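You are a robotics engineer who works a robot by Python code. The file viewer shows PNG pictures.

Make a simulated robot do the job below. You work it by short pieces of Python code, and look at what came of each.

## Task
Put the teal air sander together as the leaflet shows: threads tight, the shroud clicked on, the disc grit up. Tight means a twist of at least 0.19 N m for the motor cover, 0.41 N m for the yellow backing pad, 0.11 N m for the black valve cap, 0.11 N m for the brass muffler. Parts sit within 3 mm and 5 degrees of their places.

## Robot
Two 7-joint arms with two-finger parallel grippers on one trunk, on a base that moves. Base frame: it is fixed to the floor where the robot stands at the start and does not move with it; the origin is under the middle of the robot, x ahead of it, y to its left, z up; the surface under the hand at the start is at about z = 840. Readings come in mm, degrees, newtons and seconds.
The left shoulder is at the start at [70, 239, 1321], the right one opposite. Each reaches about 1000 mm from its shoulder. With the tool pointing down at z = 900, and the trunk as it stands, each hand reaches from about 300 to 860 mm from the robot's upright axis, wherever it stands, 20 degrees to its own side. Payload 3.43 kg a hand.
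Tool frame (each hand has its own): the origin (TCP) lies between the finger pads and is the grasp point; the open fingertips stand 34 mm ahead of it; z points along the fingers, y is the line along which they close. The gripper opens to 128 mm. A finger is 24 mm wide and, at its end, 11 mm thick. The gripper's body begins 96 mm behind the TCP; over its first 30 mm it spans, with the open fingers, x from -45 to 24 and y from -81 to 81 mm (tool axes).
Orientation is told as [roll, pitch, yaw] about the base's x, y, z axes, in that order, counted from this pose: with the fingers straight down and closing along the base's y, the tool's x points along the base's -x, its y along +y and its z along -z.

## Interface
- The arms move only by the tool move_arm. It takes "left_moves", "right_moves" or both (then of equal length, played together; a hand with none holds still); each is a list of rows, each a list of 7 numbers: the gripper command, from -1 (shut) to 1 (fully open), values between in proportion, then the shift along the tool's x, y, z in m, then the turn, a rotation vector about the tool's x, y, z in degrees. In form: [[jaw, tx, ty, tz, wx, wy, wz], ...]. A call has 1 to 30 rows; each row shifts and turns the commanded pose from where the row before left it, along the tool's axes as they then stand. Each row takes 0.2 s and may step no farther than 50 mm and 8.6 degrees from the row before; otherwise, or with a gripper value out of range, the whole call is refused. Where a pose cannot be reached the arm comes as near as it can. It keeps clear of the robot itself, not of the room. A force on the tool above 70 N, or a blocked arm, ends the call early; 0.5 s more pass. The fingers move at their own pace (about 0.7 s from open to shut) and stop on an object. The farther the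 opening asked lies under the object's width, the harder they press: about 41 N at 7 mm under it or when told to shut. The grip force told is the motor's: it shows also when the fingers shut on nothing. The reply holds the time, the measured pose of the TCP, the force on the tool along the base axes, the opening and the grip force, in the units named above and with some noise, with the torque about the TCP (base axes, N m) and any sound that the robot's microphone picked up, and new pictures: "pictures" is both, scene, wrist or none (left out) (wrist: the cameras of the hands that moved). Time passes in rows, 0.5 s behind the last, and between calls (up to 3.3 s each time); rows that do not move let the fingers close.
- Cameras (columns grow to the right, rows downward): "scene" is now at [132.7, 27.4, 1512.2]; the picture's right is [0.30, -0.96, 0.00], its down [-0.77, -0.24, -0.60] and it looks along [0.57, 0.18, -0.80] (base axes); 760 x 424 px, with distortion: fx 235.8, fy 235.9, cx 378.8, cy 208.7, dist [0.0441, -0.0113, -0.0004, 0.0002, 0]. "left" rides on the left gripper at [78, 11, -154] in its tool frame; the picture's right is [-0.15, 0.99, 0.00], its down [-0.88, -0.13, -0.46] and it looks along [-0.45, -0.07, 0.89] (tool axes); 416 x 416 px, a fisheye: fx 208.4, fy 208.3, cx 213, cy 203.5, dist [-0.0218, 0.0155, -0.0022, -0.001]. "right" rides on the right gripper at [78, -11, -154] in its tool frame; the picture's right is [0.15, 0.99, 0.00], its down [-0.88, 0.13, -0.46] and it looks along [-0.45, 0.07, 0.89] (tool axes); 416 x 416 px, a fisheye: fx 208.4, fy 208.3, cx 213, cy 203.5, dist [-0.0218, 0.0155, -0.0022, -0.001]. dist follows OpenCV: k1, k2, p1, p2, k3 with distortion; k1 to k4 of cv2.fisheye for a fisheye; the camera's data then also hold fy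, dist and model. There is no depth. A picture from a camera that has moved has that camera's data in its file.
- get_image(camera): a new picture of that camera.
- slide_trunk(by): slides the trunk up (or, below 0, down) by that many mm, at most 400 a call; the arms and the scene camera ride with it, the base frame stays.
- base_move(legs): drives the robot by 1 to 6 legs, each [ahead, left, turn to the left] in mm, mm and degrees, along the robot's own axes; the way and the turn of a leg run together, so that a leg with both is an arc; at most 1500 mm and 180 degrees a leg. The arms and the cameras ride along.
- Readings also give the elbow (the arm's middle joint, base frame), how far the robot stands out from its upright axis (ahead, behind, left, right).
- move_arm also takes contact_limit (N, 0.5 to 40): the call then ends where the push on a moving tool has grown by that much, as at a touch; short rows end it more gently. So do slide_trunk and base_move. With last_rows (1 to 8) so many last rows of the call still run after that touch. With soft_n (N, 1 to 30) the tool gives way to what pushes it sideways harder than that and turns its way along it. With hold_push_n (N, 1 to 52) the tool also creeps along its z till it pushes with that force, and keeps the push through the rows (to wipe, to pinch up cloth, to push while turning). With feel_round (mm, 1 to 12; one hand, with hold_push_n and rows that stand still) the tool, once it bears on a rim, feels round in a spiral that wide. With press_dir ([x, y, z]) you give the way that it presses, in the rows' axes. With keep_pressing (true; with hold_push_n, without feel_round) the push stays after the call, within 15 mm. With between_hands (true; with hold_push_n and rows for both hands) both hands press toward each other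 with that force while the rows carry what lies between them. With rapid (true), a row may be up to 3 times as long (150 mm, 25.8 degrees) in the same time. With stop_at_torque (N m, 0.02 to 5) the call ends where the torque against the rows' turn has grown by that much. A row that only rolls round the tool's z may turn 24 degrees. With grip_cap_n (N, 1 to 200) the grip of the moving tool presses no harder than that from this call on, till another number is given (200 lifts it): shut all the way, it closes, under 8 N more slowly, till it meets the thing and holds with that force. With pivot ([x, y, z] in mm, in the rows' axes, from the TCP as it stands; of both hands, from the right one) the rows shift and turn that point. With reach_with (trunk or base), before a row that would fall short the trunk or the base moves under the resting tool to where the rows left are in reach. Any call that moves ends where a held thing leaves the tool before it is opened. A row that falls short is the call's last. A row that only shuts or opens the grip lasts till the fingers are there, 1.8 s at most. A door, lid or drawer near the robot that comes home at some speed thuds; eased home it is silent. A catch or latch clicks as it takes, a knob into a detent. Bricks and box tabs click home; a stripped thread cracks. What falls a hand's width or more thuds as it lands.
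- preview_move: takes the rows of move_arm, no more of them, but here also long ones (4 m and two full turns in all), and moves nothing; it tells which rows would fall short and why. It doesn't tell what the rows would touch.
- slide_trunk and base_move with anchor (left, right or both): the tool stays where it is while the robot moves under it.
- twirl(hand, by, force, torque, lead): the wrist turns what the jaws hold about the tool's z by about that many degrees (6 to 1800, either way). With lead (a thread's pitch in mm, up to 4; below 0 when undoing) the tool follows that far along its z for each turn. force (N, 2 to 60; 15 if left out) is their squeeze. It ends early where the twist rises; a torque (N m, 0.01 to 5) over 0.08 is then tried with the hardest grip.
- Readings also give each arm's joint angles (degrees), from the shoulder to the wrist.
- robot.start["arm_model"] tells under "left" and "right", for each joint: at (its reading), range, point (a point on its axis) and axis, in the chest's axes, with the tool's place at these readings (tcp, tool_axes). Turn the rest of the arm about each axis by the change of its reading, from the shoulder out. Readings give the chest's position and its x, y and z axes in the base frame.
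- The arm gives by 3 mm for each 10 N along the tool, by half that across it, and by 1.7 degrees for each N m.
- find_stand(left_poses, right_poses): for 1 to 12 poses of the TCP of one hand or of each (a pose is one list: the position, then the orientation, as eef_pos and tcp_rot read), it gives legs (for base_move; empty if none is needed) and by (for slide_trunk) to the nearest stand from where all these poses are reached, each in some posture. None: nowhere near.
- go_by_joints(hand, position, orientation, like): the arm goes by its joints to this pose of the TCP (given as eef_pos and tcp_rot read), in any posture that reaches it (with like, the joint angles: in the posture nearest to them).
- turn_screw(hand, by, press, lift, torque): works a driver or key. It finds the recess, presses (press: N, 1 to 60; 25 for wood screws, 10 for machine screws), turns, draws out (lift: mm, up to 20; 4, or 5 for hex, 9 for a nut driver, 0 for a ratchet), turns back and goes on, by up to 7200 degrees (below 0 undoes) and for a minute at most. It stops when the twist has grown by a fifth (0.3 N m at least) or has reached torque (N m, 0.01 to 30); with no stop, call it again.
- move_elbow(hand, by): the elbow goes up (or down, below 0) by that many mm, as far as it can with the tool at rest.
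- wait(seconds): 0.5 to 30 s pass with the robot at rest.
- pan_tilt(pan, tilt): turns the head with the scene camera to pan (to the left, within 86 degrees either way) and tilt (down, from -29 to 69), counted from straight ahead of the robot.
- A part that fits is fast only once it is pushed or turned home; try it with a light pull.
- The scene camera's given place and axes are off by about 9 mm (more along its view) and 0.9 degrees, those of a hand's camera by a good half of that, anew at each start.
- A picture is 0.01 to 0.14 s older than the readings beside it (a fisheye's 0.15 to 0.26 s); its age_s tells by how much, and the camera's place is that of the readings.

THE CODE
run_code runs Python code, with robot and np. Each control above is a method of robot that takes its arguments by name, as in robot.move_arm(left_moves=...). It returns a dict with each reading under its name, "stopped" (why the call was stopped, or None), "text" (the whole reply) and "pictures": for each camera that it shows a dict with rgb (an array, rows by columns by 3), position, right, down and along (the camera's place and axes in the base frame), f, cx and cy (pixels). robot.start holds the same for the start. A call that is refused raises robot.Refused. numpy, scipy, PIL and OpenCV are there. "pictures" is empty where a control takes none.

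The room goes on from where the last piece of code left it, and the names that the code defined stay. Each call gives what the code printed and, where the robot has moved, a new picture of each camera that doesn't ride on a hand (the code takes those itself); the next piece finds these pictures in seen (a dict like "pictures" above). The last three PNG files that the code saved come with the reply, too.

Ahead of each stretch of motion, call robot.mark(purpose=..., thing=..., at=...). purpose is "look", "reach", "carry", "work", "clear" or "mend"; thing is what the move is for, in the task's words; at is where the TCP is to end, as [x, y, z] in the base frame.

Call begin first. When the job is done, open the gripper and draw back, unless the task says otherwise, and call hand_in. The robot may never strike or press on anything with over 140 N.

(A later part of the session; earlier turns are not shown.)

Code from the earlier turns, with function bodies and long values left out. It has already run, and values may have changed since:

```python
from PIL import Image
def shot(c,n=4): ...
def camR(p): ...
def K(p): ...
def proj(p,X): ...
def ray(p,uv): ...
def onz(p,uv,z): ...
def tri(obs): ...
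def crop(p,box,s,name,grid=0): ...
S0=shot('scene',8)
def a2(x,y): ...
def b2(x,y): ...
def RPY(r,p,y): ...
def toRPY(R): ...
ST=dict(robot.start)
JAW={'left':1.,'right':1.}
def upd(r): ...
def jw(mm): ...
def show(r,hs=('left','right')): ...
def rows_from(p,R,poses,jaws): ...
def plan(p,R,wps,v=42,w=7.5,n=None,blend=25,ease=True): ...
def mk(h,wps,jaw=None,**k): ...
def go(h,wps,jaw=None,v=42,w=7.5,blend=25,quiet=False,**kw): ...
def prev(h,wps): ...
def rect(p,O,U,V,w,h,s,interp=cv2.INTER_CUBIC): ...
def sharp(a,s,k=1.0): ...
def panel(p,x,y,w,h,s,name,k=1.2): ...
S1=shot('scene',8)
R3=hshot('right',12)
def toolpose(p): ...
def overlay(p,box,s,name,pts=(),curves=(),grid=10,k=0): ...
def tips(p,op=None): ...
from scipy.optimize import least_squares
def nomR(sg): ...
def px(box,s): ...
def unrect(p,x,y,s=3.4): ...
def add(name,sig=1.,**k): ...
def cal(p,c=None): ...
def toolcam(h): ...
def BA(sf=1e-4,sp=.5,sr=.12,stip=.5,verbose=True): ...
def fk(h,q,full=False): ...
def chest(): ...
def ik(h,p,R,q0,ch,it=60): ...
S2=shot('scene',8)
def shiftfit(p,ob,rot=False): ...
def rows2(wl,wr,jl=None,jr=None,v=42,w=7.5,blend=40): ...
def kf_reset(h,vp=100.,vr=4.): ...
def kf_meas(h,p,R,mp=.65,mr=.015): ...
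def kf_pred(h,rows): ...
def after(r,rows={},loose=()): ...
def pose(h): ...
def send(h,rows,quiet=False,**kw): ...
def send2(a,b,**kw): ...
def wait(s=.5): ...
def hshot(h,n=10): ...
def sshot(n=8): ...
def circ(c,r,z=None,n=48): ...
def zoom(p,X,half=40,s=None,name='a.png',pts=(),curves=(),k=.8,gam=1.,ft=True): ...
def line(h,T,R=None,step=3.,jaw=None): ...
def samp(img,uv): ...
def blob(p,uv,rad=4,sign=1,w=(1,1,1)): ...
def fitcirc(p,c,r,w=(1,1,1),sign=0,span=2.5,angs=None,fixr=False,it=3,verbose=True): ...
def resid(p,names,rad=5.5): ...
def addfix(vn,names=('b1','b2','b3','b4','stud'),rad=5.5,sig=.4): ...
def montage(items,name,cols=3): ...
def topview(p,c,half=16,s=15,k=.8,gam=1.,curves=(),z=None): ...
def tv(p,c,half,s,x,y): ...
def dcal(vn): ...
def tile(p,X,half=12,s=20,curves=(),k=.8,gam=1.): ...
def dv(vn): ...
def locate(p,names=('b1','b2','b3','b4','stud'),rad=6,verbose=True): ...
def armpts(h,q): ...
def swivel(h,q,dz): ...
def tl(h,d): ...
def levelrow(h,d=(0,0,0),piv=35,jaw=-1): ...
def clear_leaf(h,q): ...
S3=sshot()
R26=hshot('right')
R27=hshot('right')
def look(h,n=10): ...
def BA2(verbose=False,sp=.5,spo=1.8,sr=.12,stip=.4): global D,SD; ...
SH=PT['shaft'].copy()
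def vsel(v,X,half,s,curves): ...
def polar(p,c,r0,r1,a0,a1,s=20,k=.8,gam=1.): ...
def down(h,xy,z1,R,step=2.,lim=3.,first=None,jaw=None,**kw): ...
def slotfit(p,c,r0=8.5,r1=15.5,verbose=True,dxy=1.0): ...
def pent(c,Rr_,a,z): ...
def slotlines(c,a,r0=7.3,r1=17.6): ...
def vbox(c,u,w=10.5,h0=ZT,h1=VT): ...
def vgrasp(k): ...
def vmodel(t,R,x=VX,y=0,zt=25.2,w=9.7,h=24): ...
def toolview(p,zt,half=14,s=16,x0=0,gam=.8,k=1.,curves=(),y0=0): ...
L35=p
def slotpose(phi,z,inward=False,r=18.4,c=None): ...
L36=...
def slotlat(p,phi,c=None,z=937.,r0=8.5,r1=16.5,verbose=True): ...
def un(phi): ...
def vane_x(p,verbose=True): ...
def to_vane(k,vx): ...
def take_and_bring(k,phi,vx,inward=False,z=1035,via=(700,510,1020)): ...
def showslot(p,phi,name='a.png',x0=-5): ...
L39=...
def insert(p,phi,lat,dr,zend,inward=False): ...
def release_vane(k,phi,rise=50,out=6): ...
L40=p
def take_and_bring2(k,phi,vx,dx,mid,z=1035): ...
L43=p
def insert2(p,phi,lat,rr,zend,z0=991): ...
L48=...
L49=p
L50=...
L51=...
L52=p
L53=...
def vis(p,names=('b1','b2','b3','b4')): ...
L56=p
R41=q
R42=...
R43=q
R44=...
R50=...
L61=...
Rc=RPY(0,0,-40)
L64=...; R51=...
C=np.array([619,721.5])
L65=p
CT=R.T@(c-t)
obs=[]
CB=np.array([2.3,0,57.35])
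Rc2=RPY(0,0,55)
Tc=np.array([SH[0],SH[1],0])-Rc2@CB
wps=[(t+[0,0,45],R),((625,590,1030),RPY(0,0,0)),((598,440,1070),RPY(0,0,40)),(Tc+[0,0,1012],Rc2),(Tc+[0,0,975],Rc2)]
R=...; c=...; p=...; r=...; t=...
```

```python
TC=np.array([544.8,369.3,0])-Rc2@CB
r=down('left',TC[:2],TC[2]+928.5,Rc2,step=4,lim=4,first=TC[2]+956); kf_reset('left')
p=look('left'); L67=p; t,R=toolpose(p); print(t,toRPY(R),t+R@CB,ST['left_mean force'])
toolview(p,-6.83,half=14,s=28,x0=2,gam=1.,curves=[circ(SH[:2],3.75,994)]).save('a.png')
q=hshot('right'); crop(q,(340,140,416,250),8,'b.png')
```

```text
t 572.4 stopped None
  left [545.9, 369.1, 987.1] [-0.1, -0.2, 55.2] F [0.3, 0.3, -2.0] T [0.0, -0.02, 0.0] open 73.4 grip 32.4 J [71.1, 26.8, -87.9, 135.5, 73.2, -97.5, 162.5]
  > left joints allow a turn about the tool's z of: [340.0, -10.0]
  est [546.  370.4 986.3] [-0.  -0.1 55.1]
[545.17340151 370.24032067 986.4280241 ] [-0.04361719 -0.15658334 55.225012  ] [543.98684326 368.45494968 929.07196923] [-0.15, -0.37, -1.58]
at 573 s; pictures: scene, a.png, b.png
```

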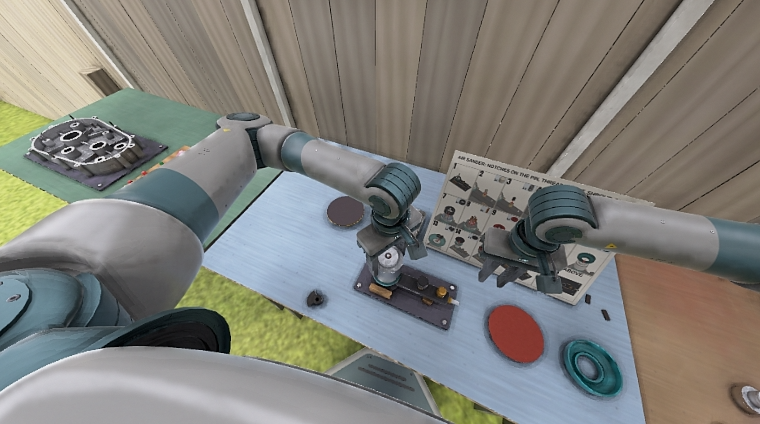

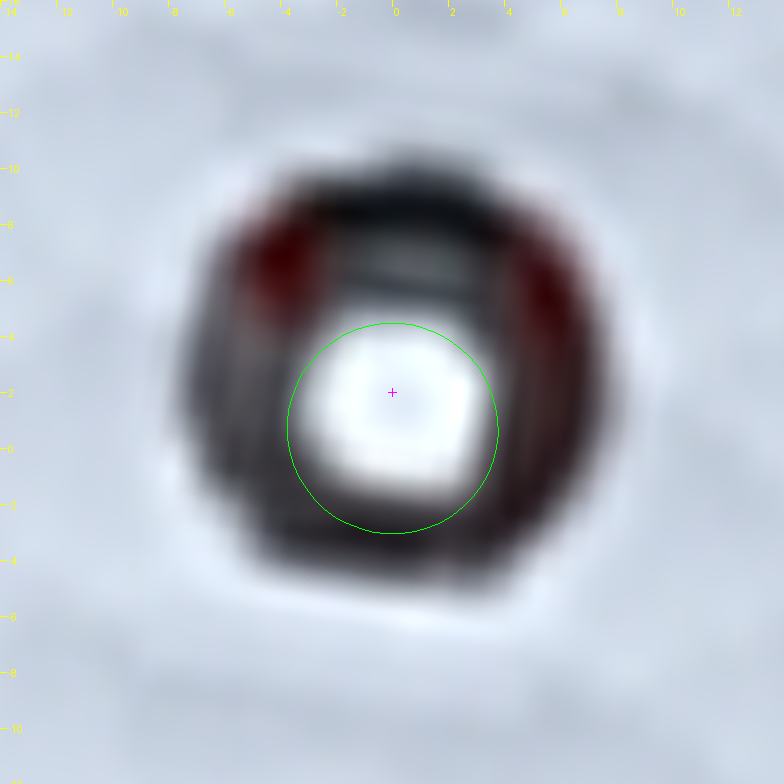

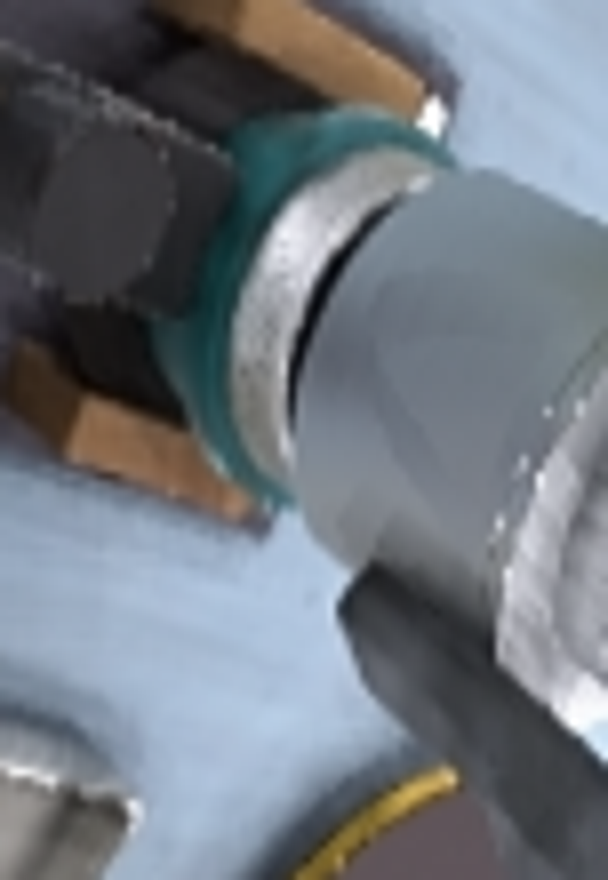

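```python
rows=[[-1,-.0005,0,.002,0,0,0]]+[[-1,0,0,.002,0,0,0]]*13
r=send('left',rows,contact_limit=6)
p=look('left'); L68=p; t,R=toolpose(p); print(t,toRPY(R),t+R@CB,ST['left_mean force'],ST['left_wrist_torque'])
toolview(p,-6.83,half=14,s=28,x0=2,gam=1.,curves=[circ(SH[:2],3.75,994)]).save('a.png')
q=hshot('right'); crop(q,(340,140,416,250),8,'b.png')
```

```text
t 575.7 stopped stopped in row 11 (left hand): the force on the tool changed by as much as was asked; the commanded pose now lies on the row's line, as far along as the tool got
  left [546.6, 369.6, 970.8] [-0.1, -0.2, 55.2] F [-2.8, 0.5, -1.1] T [-0.06, -0.01, 0.01] open 73.4 grip 32.2 J [69.5, 27.0, -89.1, 134.7, 70.8, -96.8, 161.4]
  > left joints allow a turn about the tool's z of: [350.0, -20.0]
  > stopped in row 11 (left hand): the force on the tool changed by as much as was asked; the commanded pose now lies on the row's line, as far along as the tool got
  est [546.6 369.6 970.8] [-0.1 -0.2 55.2]
[545.90636414 370.24139933 970.5725202 ] [-0.04213393 -0.16606459 55.17056313] [544.72231187 368.46579565 913.21611034] [-3.06, 0.97, -0.23] [0.03, -0.01, 0.03]
at 576 s; pictures: scene, a.png, b.png
```

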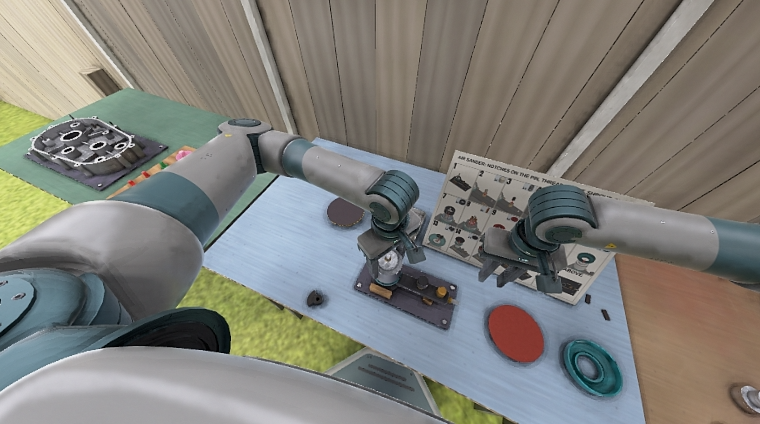

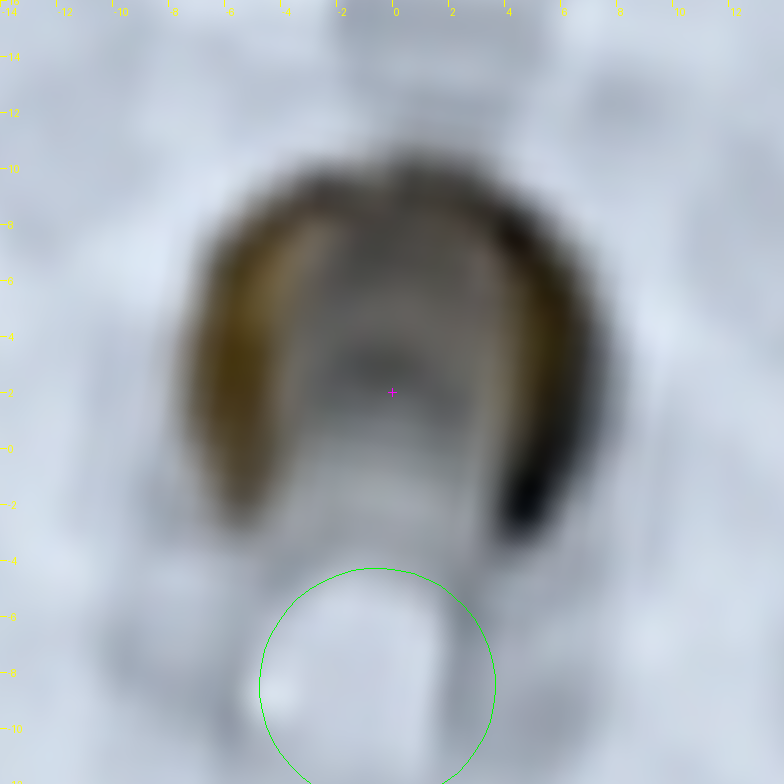

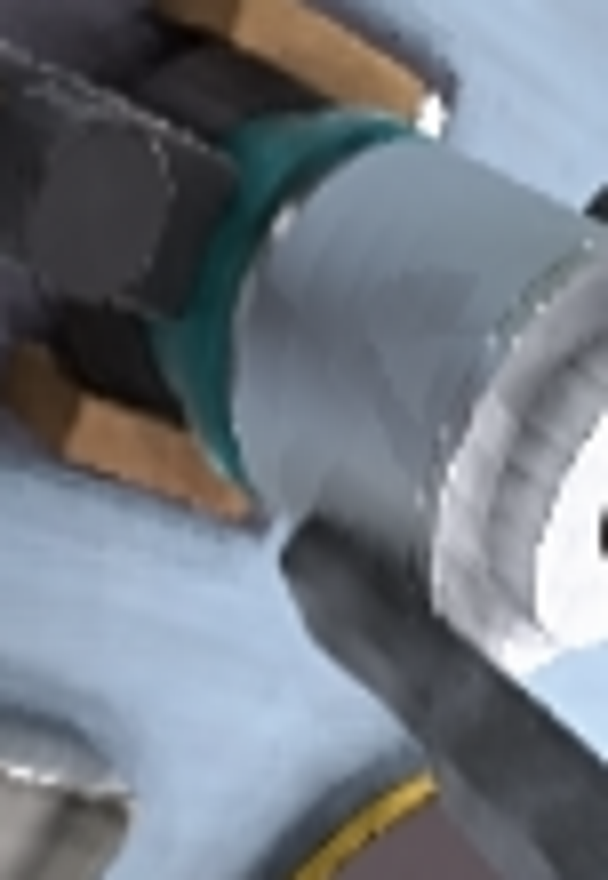

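```python
t0,R0_=pose('left')
robot.mark(purpose='work',thing='screw the motor cover down',at=list(t0-[0,0,5]))
send('left',[[-1,*tl('left',[-.7,.25,-.5]),0,0,0]],quiet=True)
try:
    r=send('left',[[-1,0,0,0,0,0,12]]*25,hold_push_n=7,stop_at_torque=.2,pivot=[2.3,0,0])
except robot.Refused as e:
    print('refused',e)
    r=send('left',[[-1,0,0,0,0,0,8.5]]*30,hold_push_n=7,stop_at_torque=.2,pivot=[2.3,0,0])
p=look('left'); L69=p; t,R=toolpose(p); print(t,toRPY(R),t+R@CB,ST['left_mean force'],ST['left_wrist_torque'])
c,rr=fitcirc(p,t+R@[2.4,0,-6.83],23.6,sign=-1,span=3,angs=np.arange(-70,70,5)+toRPY(R)[2]+180); print((R.T@(c-t)).round(2))
q=hshot('right'); crop(q,(340,140,416,250),8,'b.png')
```

```text
t 582.2 stopped None
  left [543.5, 370.2, 969.8] [0.0, 0.0, 115.5] F [-2.3, -1.6, 4.3] T [0.02, -0.01, 0.07] open 73.4 grip 31.8 J [94.7, 21.5, -117.6, 134.9, 74.0, -68.8, -129.3]
  > left joints allow a turn about the tool's z of: [50.0, -320.0]
  est [543.5 370.2 969.8] [  0.    0.  115.5]
[543.12282366 370.73399402 969.30894936] [  0.0006952    0.05003862 115.36483188] [544.12892572 368.6101628  911.96097992] [-1.73, 0.65, 4.58] [0.04, 0.0, -0.03]
circle [545.81 362.91 976.14] r 21.62 n 28 mad 0.2
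[ 8.22  0.92 -6.82]
at 583 s; pictures: scene, b.png
```

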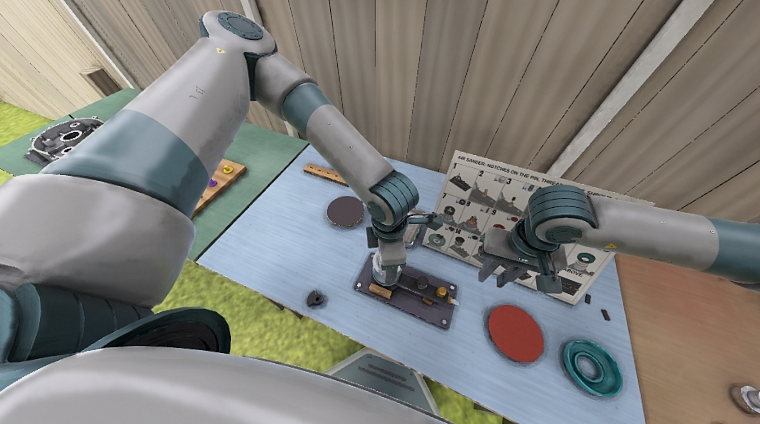

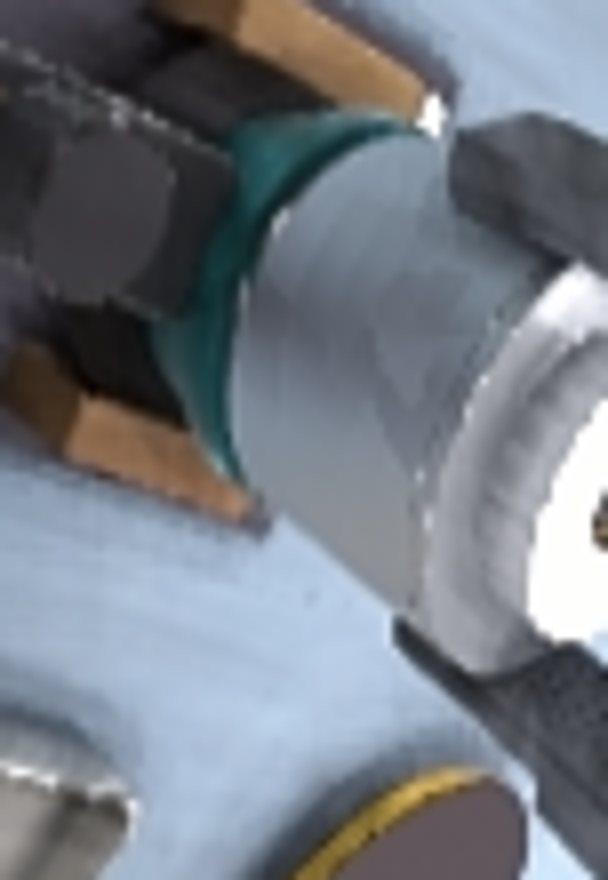

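```python
toolview(L69,-6.83,half=44,s=10,x0=2,gam=1.).save('a.png')
r=send('left',[[jw(81),.0023,0,-.001,0,0,0],[jw(81),0,0,0,0,0,0]],quiet=True)
r=after(robot.twirl(hand='left',by=1200,force=25,torque=.3,lead=1.5),loose=('left',)); JAW['left']=jw(ST['left_opening'])
print(r['text'])
p=look('left'); L70=p; t,R=toolpose(p); print(t,toRPY(R))
toolview(p,t[2]-972,half=44,s=10,gam=1.).save('c.png')
q=hshot('right'); crop(q,(340,140,416,250),8,'b.png')
```

```text
clock: 646.9
left_eef_pos: [545.1, 370.3, 963.5]
left_tcp_rot: [-0.2, 0.8, -143.1]
left_ft_force: [0.8, -1.1, -0.5]
left_mean force: [0.57, 0.21, -0.22]
left_wrist_torque: [-0.03, 0.0, -0.03]
left_opening: 91.2
left_grasp_force: 0.0
left_joint angles: [77.2, 26.0, -99.2, 134.5, 70.8, -88.4, -33.3]
left_elbow: [622.3, 694.3, 1221.4]
right_eef_pos: [583.0, 124.9, 979.0]
right_tcp_rot: [0.0, 0.0, 0.1]
right_ft_force: [0.0, -0.2, -0.4]
right_mean force: [-0.27, -0.05, 0.15]
right_wrist_torque: [0.0, 0.03, -0.01]
right_opening: 29.9
right_grasp_force: 0.0
right_joint angles: [73.9, 43.2, -90.4, 135.0, -106.6, 90.3, -88.1]
right_elbow: [556.7, -212.5, 1226.5]
trunk travel left (down, up): [-798.0, 142.0]
robot x, y, heading: [164.4, 293.0, 0.5]
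stands out: [541.0, 299.0, 470.0, 578.0]
chest position: [168.9, 294.5, 1317.2]
chest axes: [[1.0, 0.0014, -0.0038], [-0.0014, 1.0, 0.0005], [0.0038, -0.0005, 1.0]]
head pan, tilt: [17.2, 53.2]
fingers rolled: 788.0
strokes: 7
stopped: the twist at the wrist rose to the torque asked for
[545.14622436 370.06456695 962.66977537] [  -0.16154491    0.80645563 -143.10664865]
at 647 s; pictures: scene, a.png, c.png, b.png
```

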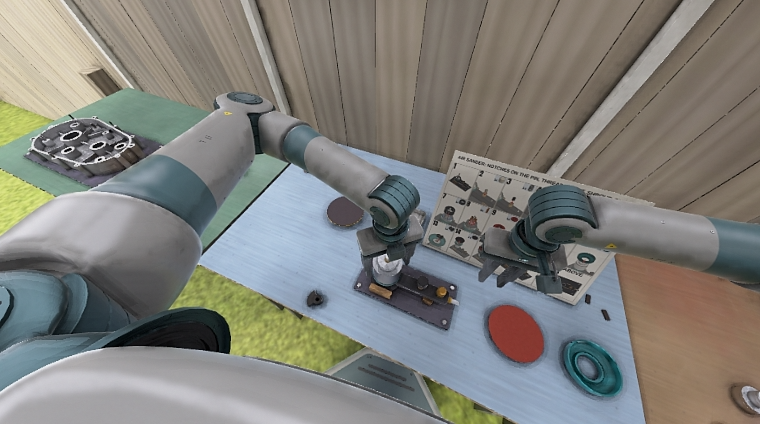

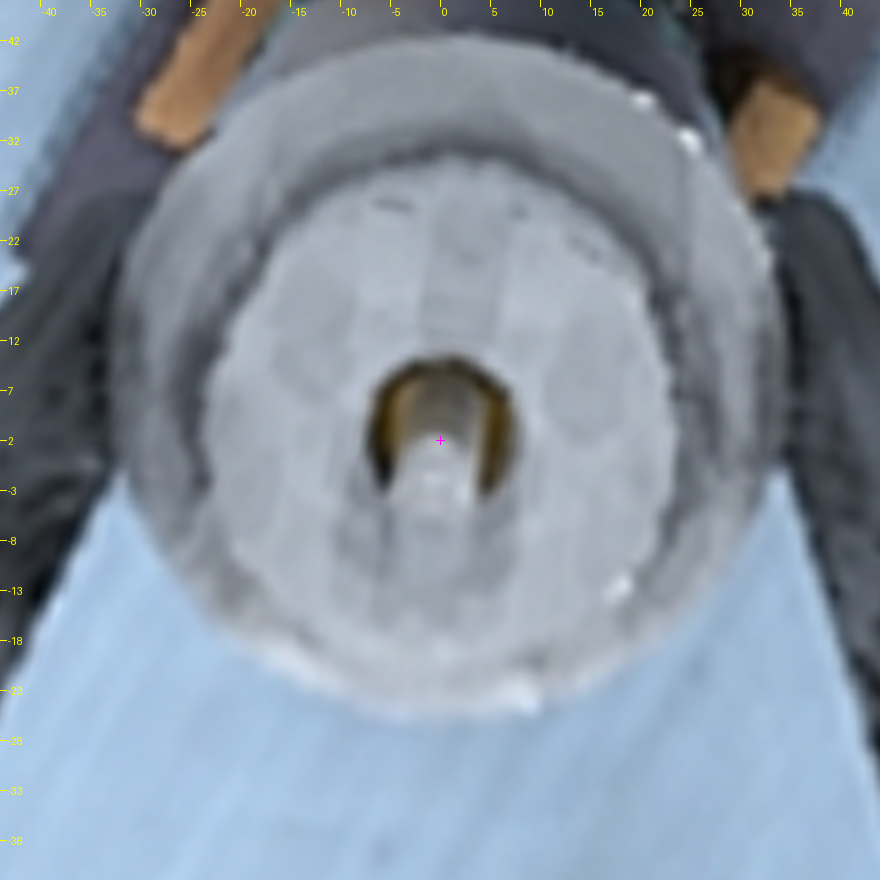

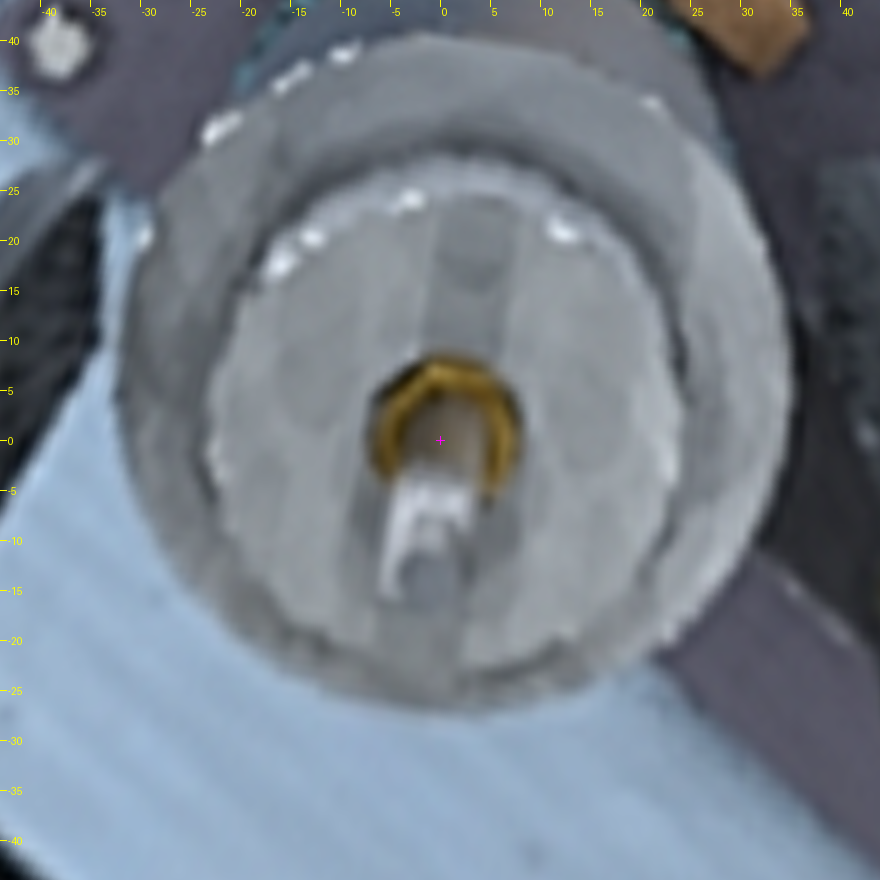

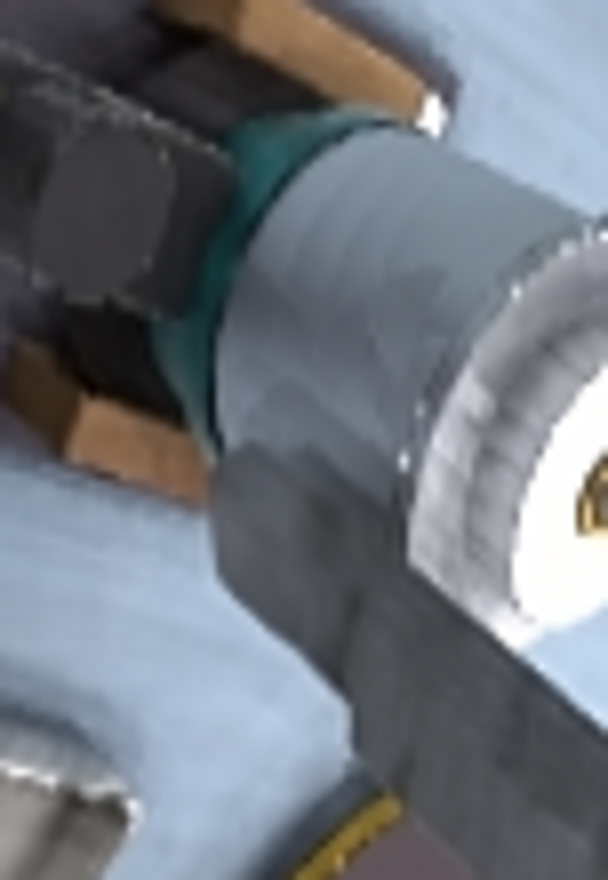

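```python
ims=[]
for nm,p in(('L51',L51),('L52',L52),('L53',L53),('L39',L39),('L40',L40),('L43',L43)):
    uv=proj(cal(p),[433,527.5,851])[0]; print(nm,uv.round(),cal(p)['position'].round())
    ims.append(topview(p,np.array([433,527.5,851.]),36,7,gam=.5))
montage(ims,'a.png')
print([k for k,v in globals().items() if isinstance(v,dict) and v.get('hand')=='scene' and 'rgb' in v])
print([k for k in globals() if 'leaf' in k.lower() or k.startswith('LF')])
```

```text
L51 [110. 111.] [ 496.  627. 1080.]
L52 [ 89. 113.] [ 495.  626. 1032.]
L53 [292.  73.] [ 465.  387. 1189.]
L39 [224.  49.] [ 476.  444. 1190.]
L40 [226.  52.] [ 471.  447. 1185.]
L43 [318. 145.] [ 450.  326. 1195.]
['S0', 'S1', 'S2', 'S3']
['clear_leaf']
at 647 s; pictures: a.png
```

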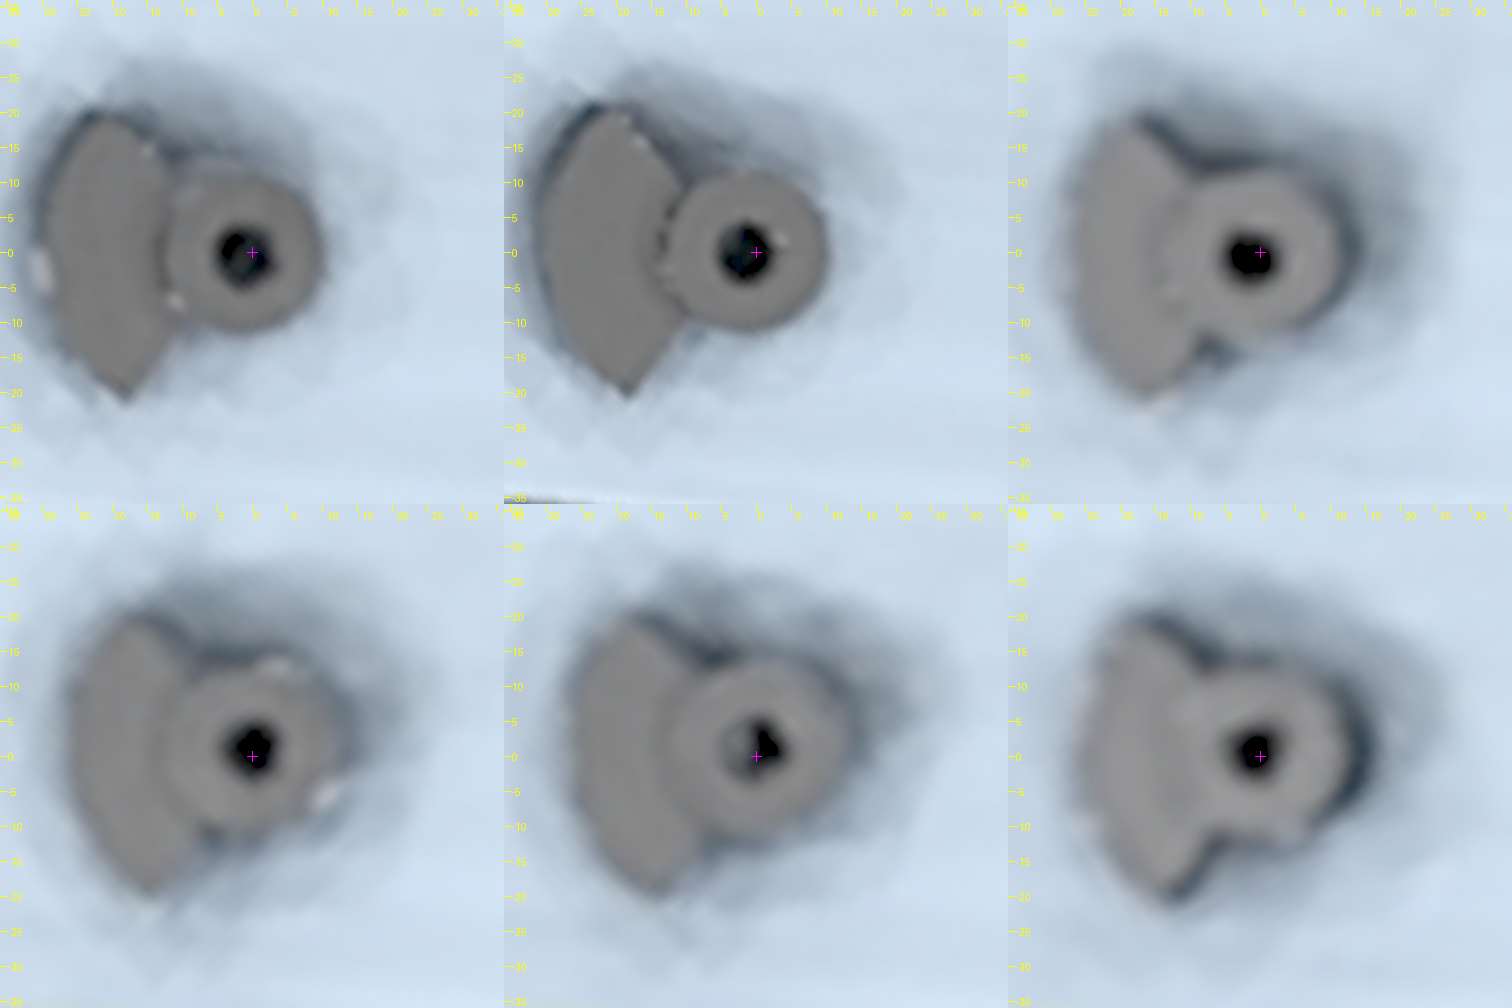

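```python
ims=[]
for nm,p in(('L35',L35),('L36',L36),('L49',L49),('L50',L50),('L61',L61),('L53',L53)):
    uv=proj(cal(p),[718,563,864])[0]; print(nm,uv.round(),cal(p)['position'].round())
    ims.append(topview(p,np.array([718,563,864.]),85,3.2,gam=.8))
montage(ims,'a.png')
ims=[]
for nm,p in(('R41',R41),('R42',R42),('R26',R26),('R27',R27),('R44',R44),('R3',R3)):
    uv=proj(cal(p),[513,31,848])[0]; print(nm,uv.round(),cal(p)['position'].round())
    ims.append(topview(p,np.array([513,31,848.]),85,3.2,gam=.8))
montage(ims,'b.png')
```

```text
L35 [120. 264.] [ 886.  715. 1053.]
L36 [244.  14.] [ 593.  457. 1190.]
L49 [ 79. 106.] [ 643.  347. 1190.]
L50 [ 80. 115.] [ 647.  344. 1191.]
L61 [190. -12.] [ 617.  440. 1187.]
L53 [324. 219.] [ 465.  387. 1189.]
R41 [149. 104.] [ 506.  108. 1107.]
R42 [112. 103.] [ 508.  117. 1021.]
R26 [217.  67.] [ 512.   65. 1029.]
R27 [164.  74.] [ 484.   66. 1014.]
R44 [ 44. 123.] [ 470.  363. 1180.]
R3 [ 98. 135.] [ 456.  192. 1127.]
at 647 s; pictures: a.png, b.png
```

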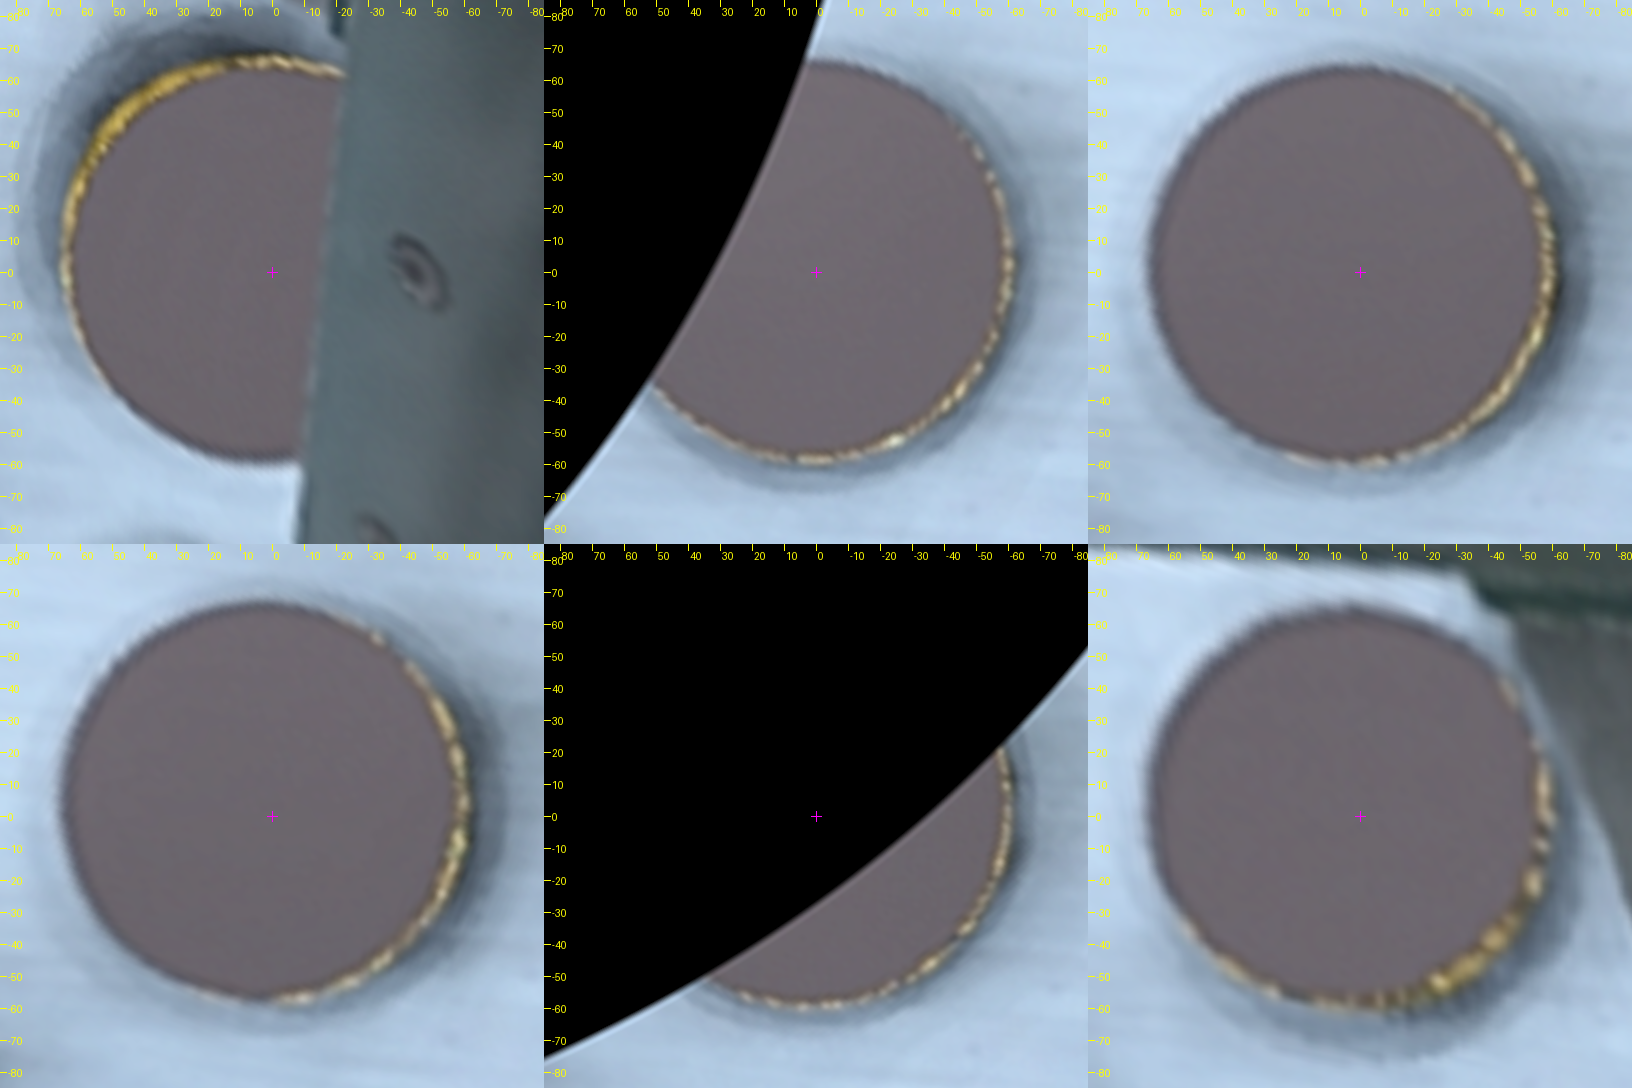

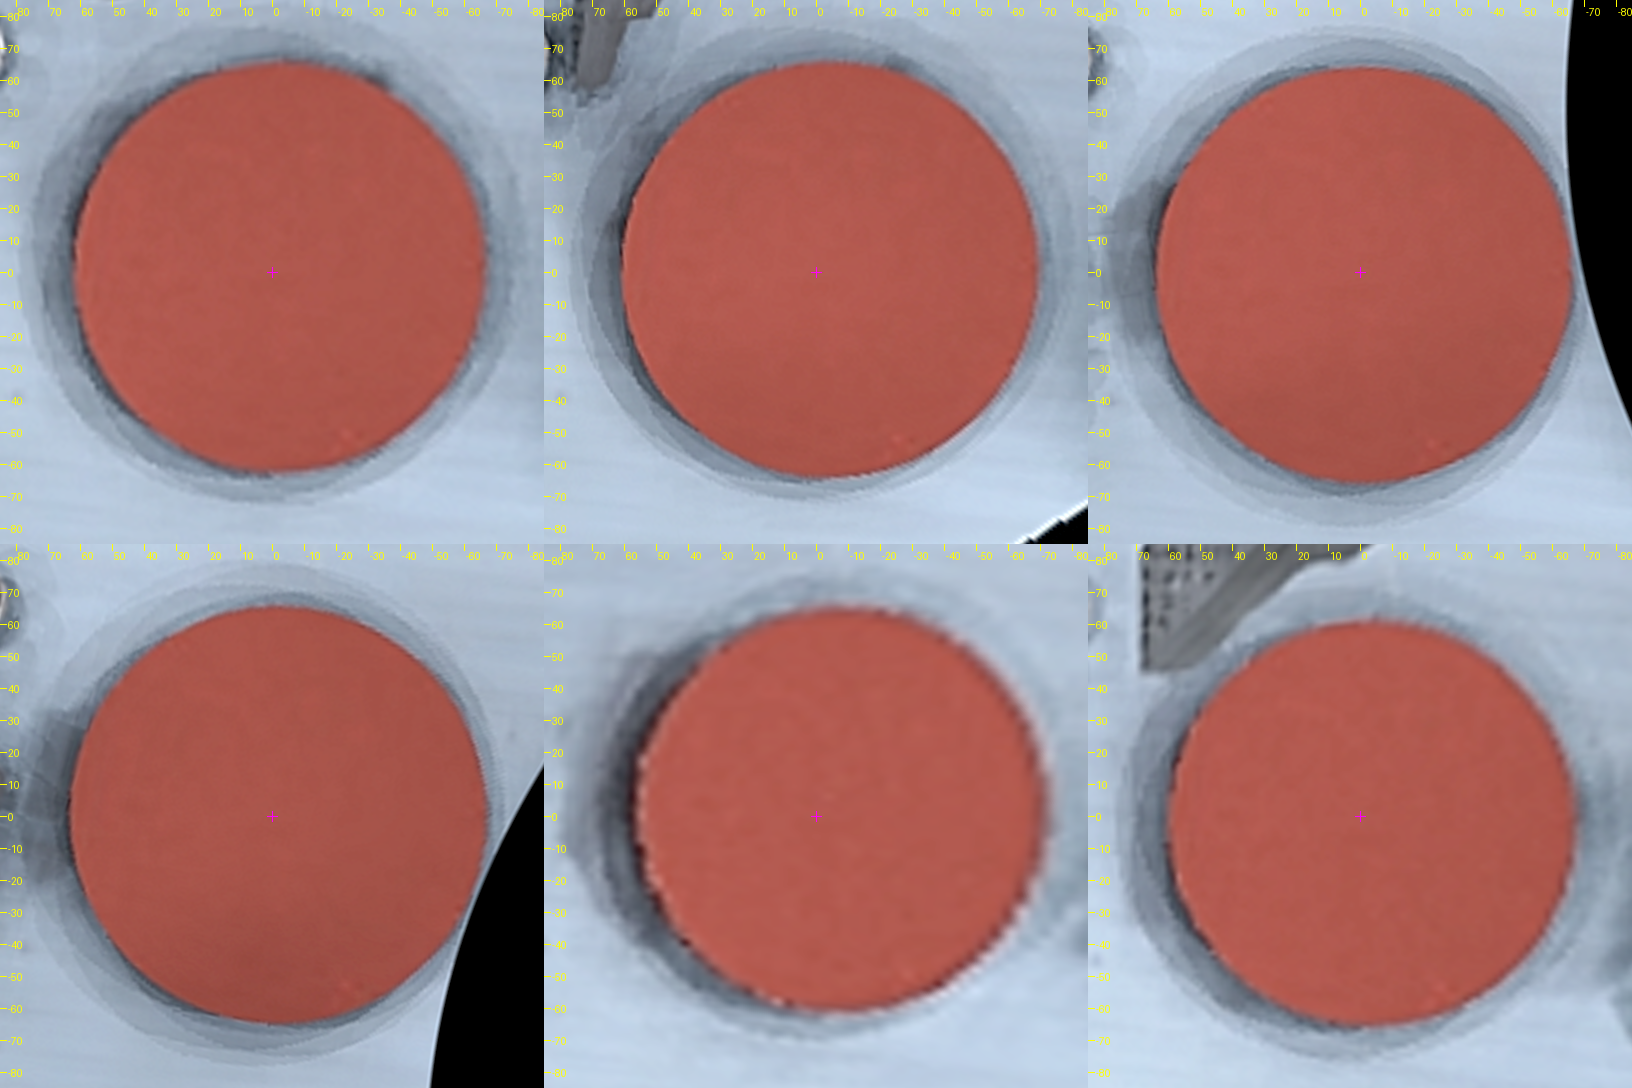

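```python
def multifit(ps,c,r,w,sign,span=6,sig=1.0):
    pts=[]
    for p in ps:
        q=cal(p); A=np.radians(np.arange(0,360,5.)); dirs=np.c_[np.cos(A),np.sin(A),0*A]; ts=np.arange(-span,span,.1)
        X=np.array(c)+dirs[:,None,:]*(r+ts)[None,:,None]; uv=proj(q,X.reshape(-1,3)); v=samp(p['rgb'],uv).reshape(len(A),len(ts),3)
        g=sign*(np.gradient(v,axis=1)@np.array(w,float)); i=g.argmax(1); m=g.max(1); U=uv.reshape(len(A),len(ts),2)[np.arange(len(A)),i]
        ok=(i>0)&(i<len(ts)-1)&(m>.5*np.median(m))&(np.linalg.norm(U-[213,203],axis=1)<200)
        pts.append((q,U[ok]))
    def f(x):
        out=[]
        for k,(q,U) in enumerate(pts):
            P=onz(q,U,x[2]); out.append((np.linalg.norm(P[:,:2]-x[:2]-x[4+2*k:6+2*k],axis=1)-x[3])/.5)
        return np.r_[np.concatenate(out),x[4:]/sig*3]
    s=least_squares(f,np.r_[c,r,np.zeros(2*len(ps))],loss='soft_l1'); print(s.x[:4].round(2),s.x[4:].round(1),np.median(np.abs(s.fun)).round(2)); return s.x
x=multifit([R41,R42,R43,R26,R27,R44,R50,R51],[513,31,855],62.5,(-1,.5,.5),1)
x=multifit([L49,L50,L53,L56,L51,L35,L64],[721,566,863],62,(0,.3,1),1)
# low side views of the disc and the pad
montage([zoom(R43,[513,31,850],75,name='/tmp/z.png') and Image.open('/tmp/z.png').copy()],'a.png')
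p=L65; u,v=proj(cal(p),[721,566,855])[0]; print(u,v); crop(L65,(int(max(u-60,0)),int(v-60),int(u+60),int(v+60)),7,'b.png')
s=sshot(); crop(s,(470,290,630,410),6,'c.png')
```

```text
[513.38  30.84 855.75  62.15] [ 0.9  0.2  0.2 -0.1 -0.1 -0.8 -1.2  0.6 -1.3 -0.   0.5  0.1 -0.1  0.2  0.1 -0.7] 0.22
[721.55 566.17 865.65  61.99] [-1.2  0.2  1.   0.  -0.7  0.8  0.1 -0.3 -0.2 -1.   0.6 -0.3  0.1  0.3] 0.86
197.19435602755445 296.6159950526515
at 647 s; pictures: a.png, b.png, c.png
```

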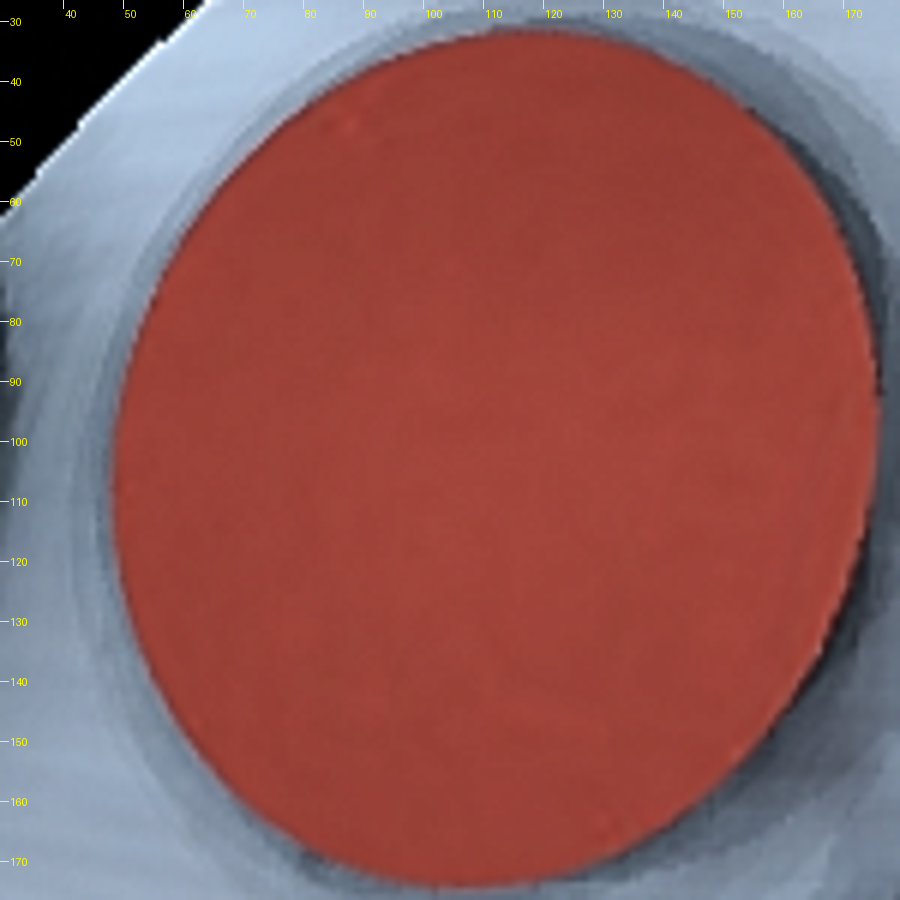

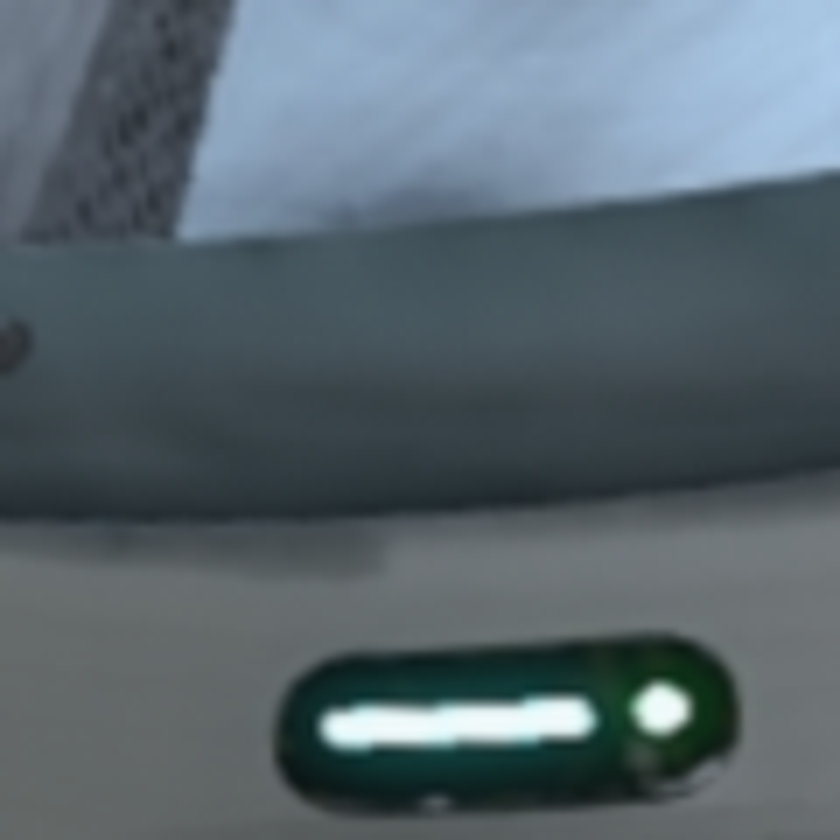

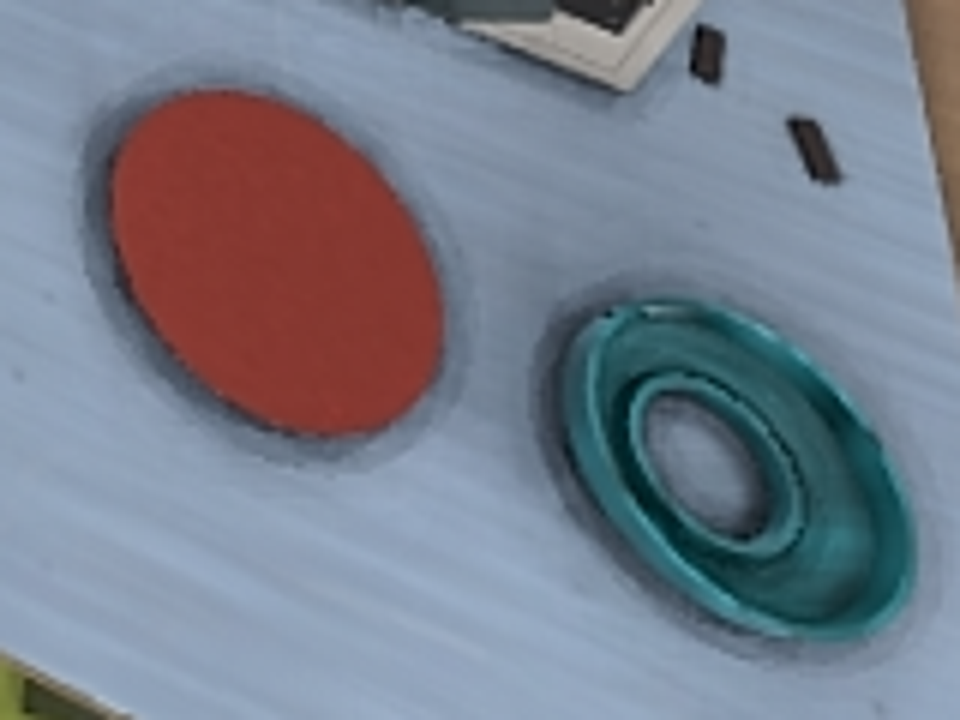

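```python
t,R=pose('left'); Rd=RPY(0,0,0)
wps=[(t+[0,0,76],RPY(0,0,-143)),((620,410,1040),RPY(0,0,-110)),((811.5,566,965),Rd)]
r=prev('left',wps)
if 'every row' in r['text']:
    robot.mark(purpose='clear',thing='motor cover',at=[811.5,566,965])
    rows=mk('left',wps,blend=14)
    for k in range(4,len(rows)): rows[k][0]=1
    r=send('left',rows)
q=look('right'); R52=q; crop(q,(340,140,416,250),8,'b.png')
montage([Image.fromarray(S['rgb']) for S in(S0,S1,S2,S3)],'a.png',cols=2)
print(robot.find_stand(right_poses=[[494,-123,885,0,0,0],[513,31,888,0,0,0],[433,528,878,0,0,-88],[544.5,369.4,1060,0,0,0]],left_poses=[[721.5,566,890,0,0,0],[544.5,369.4,1050,0,0,50]]))
```

```text
every row is in reach
t 653.0 stopped None
  left [811.2, 564.5, 964.7] [-0.2, 0.2, -0.1] F [0.0, -0.5, -0.2] T [-0.06, -0.01, -0.01] open 128.0 grip 0.0 J [75.8, 42.1, -85.6, 91.3, 79.5, -84.8, 49.1]
  > left joints allow a turn about the tool's z of: [220.0, -120.0]
  est [811.2 564.7 964.7] [-0.2  0.2 -0.1]
{'stopped': None, 'text': 'legs: []\nby: 0.0', 'legs': [], 'by': 0.0, 'pictures': {}}
at 654 s; pictures: scene, b.png, a.png
```

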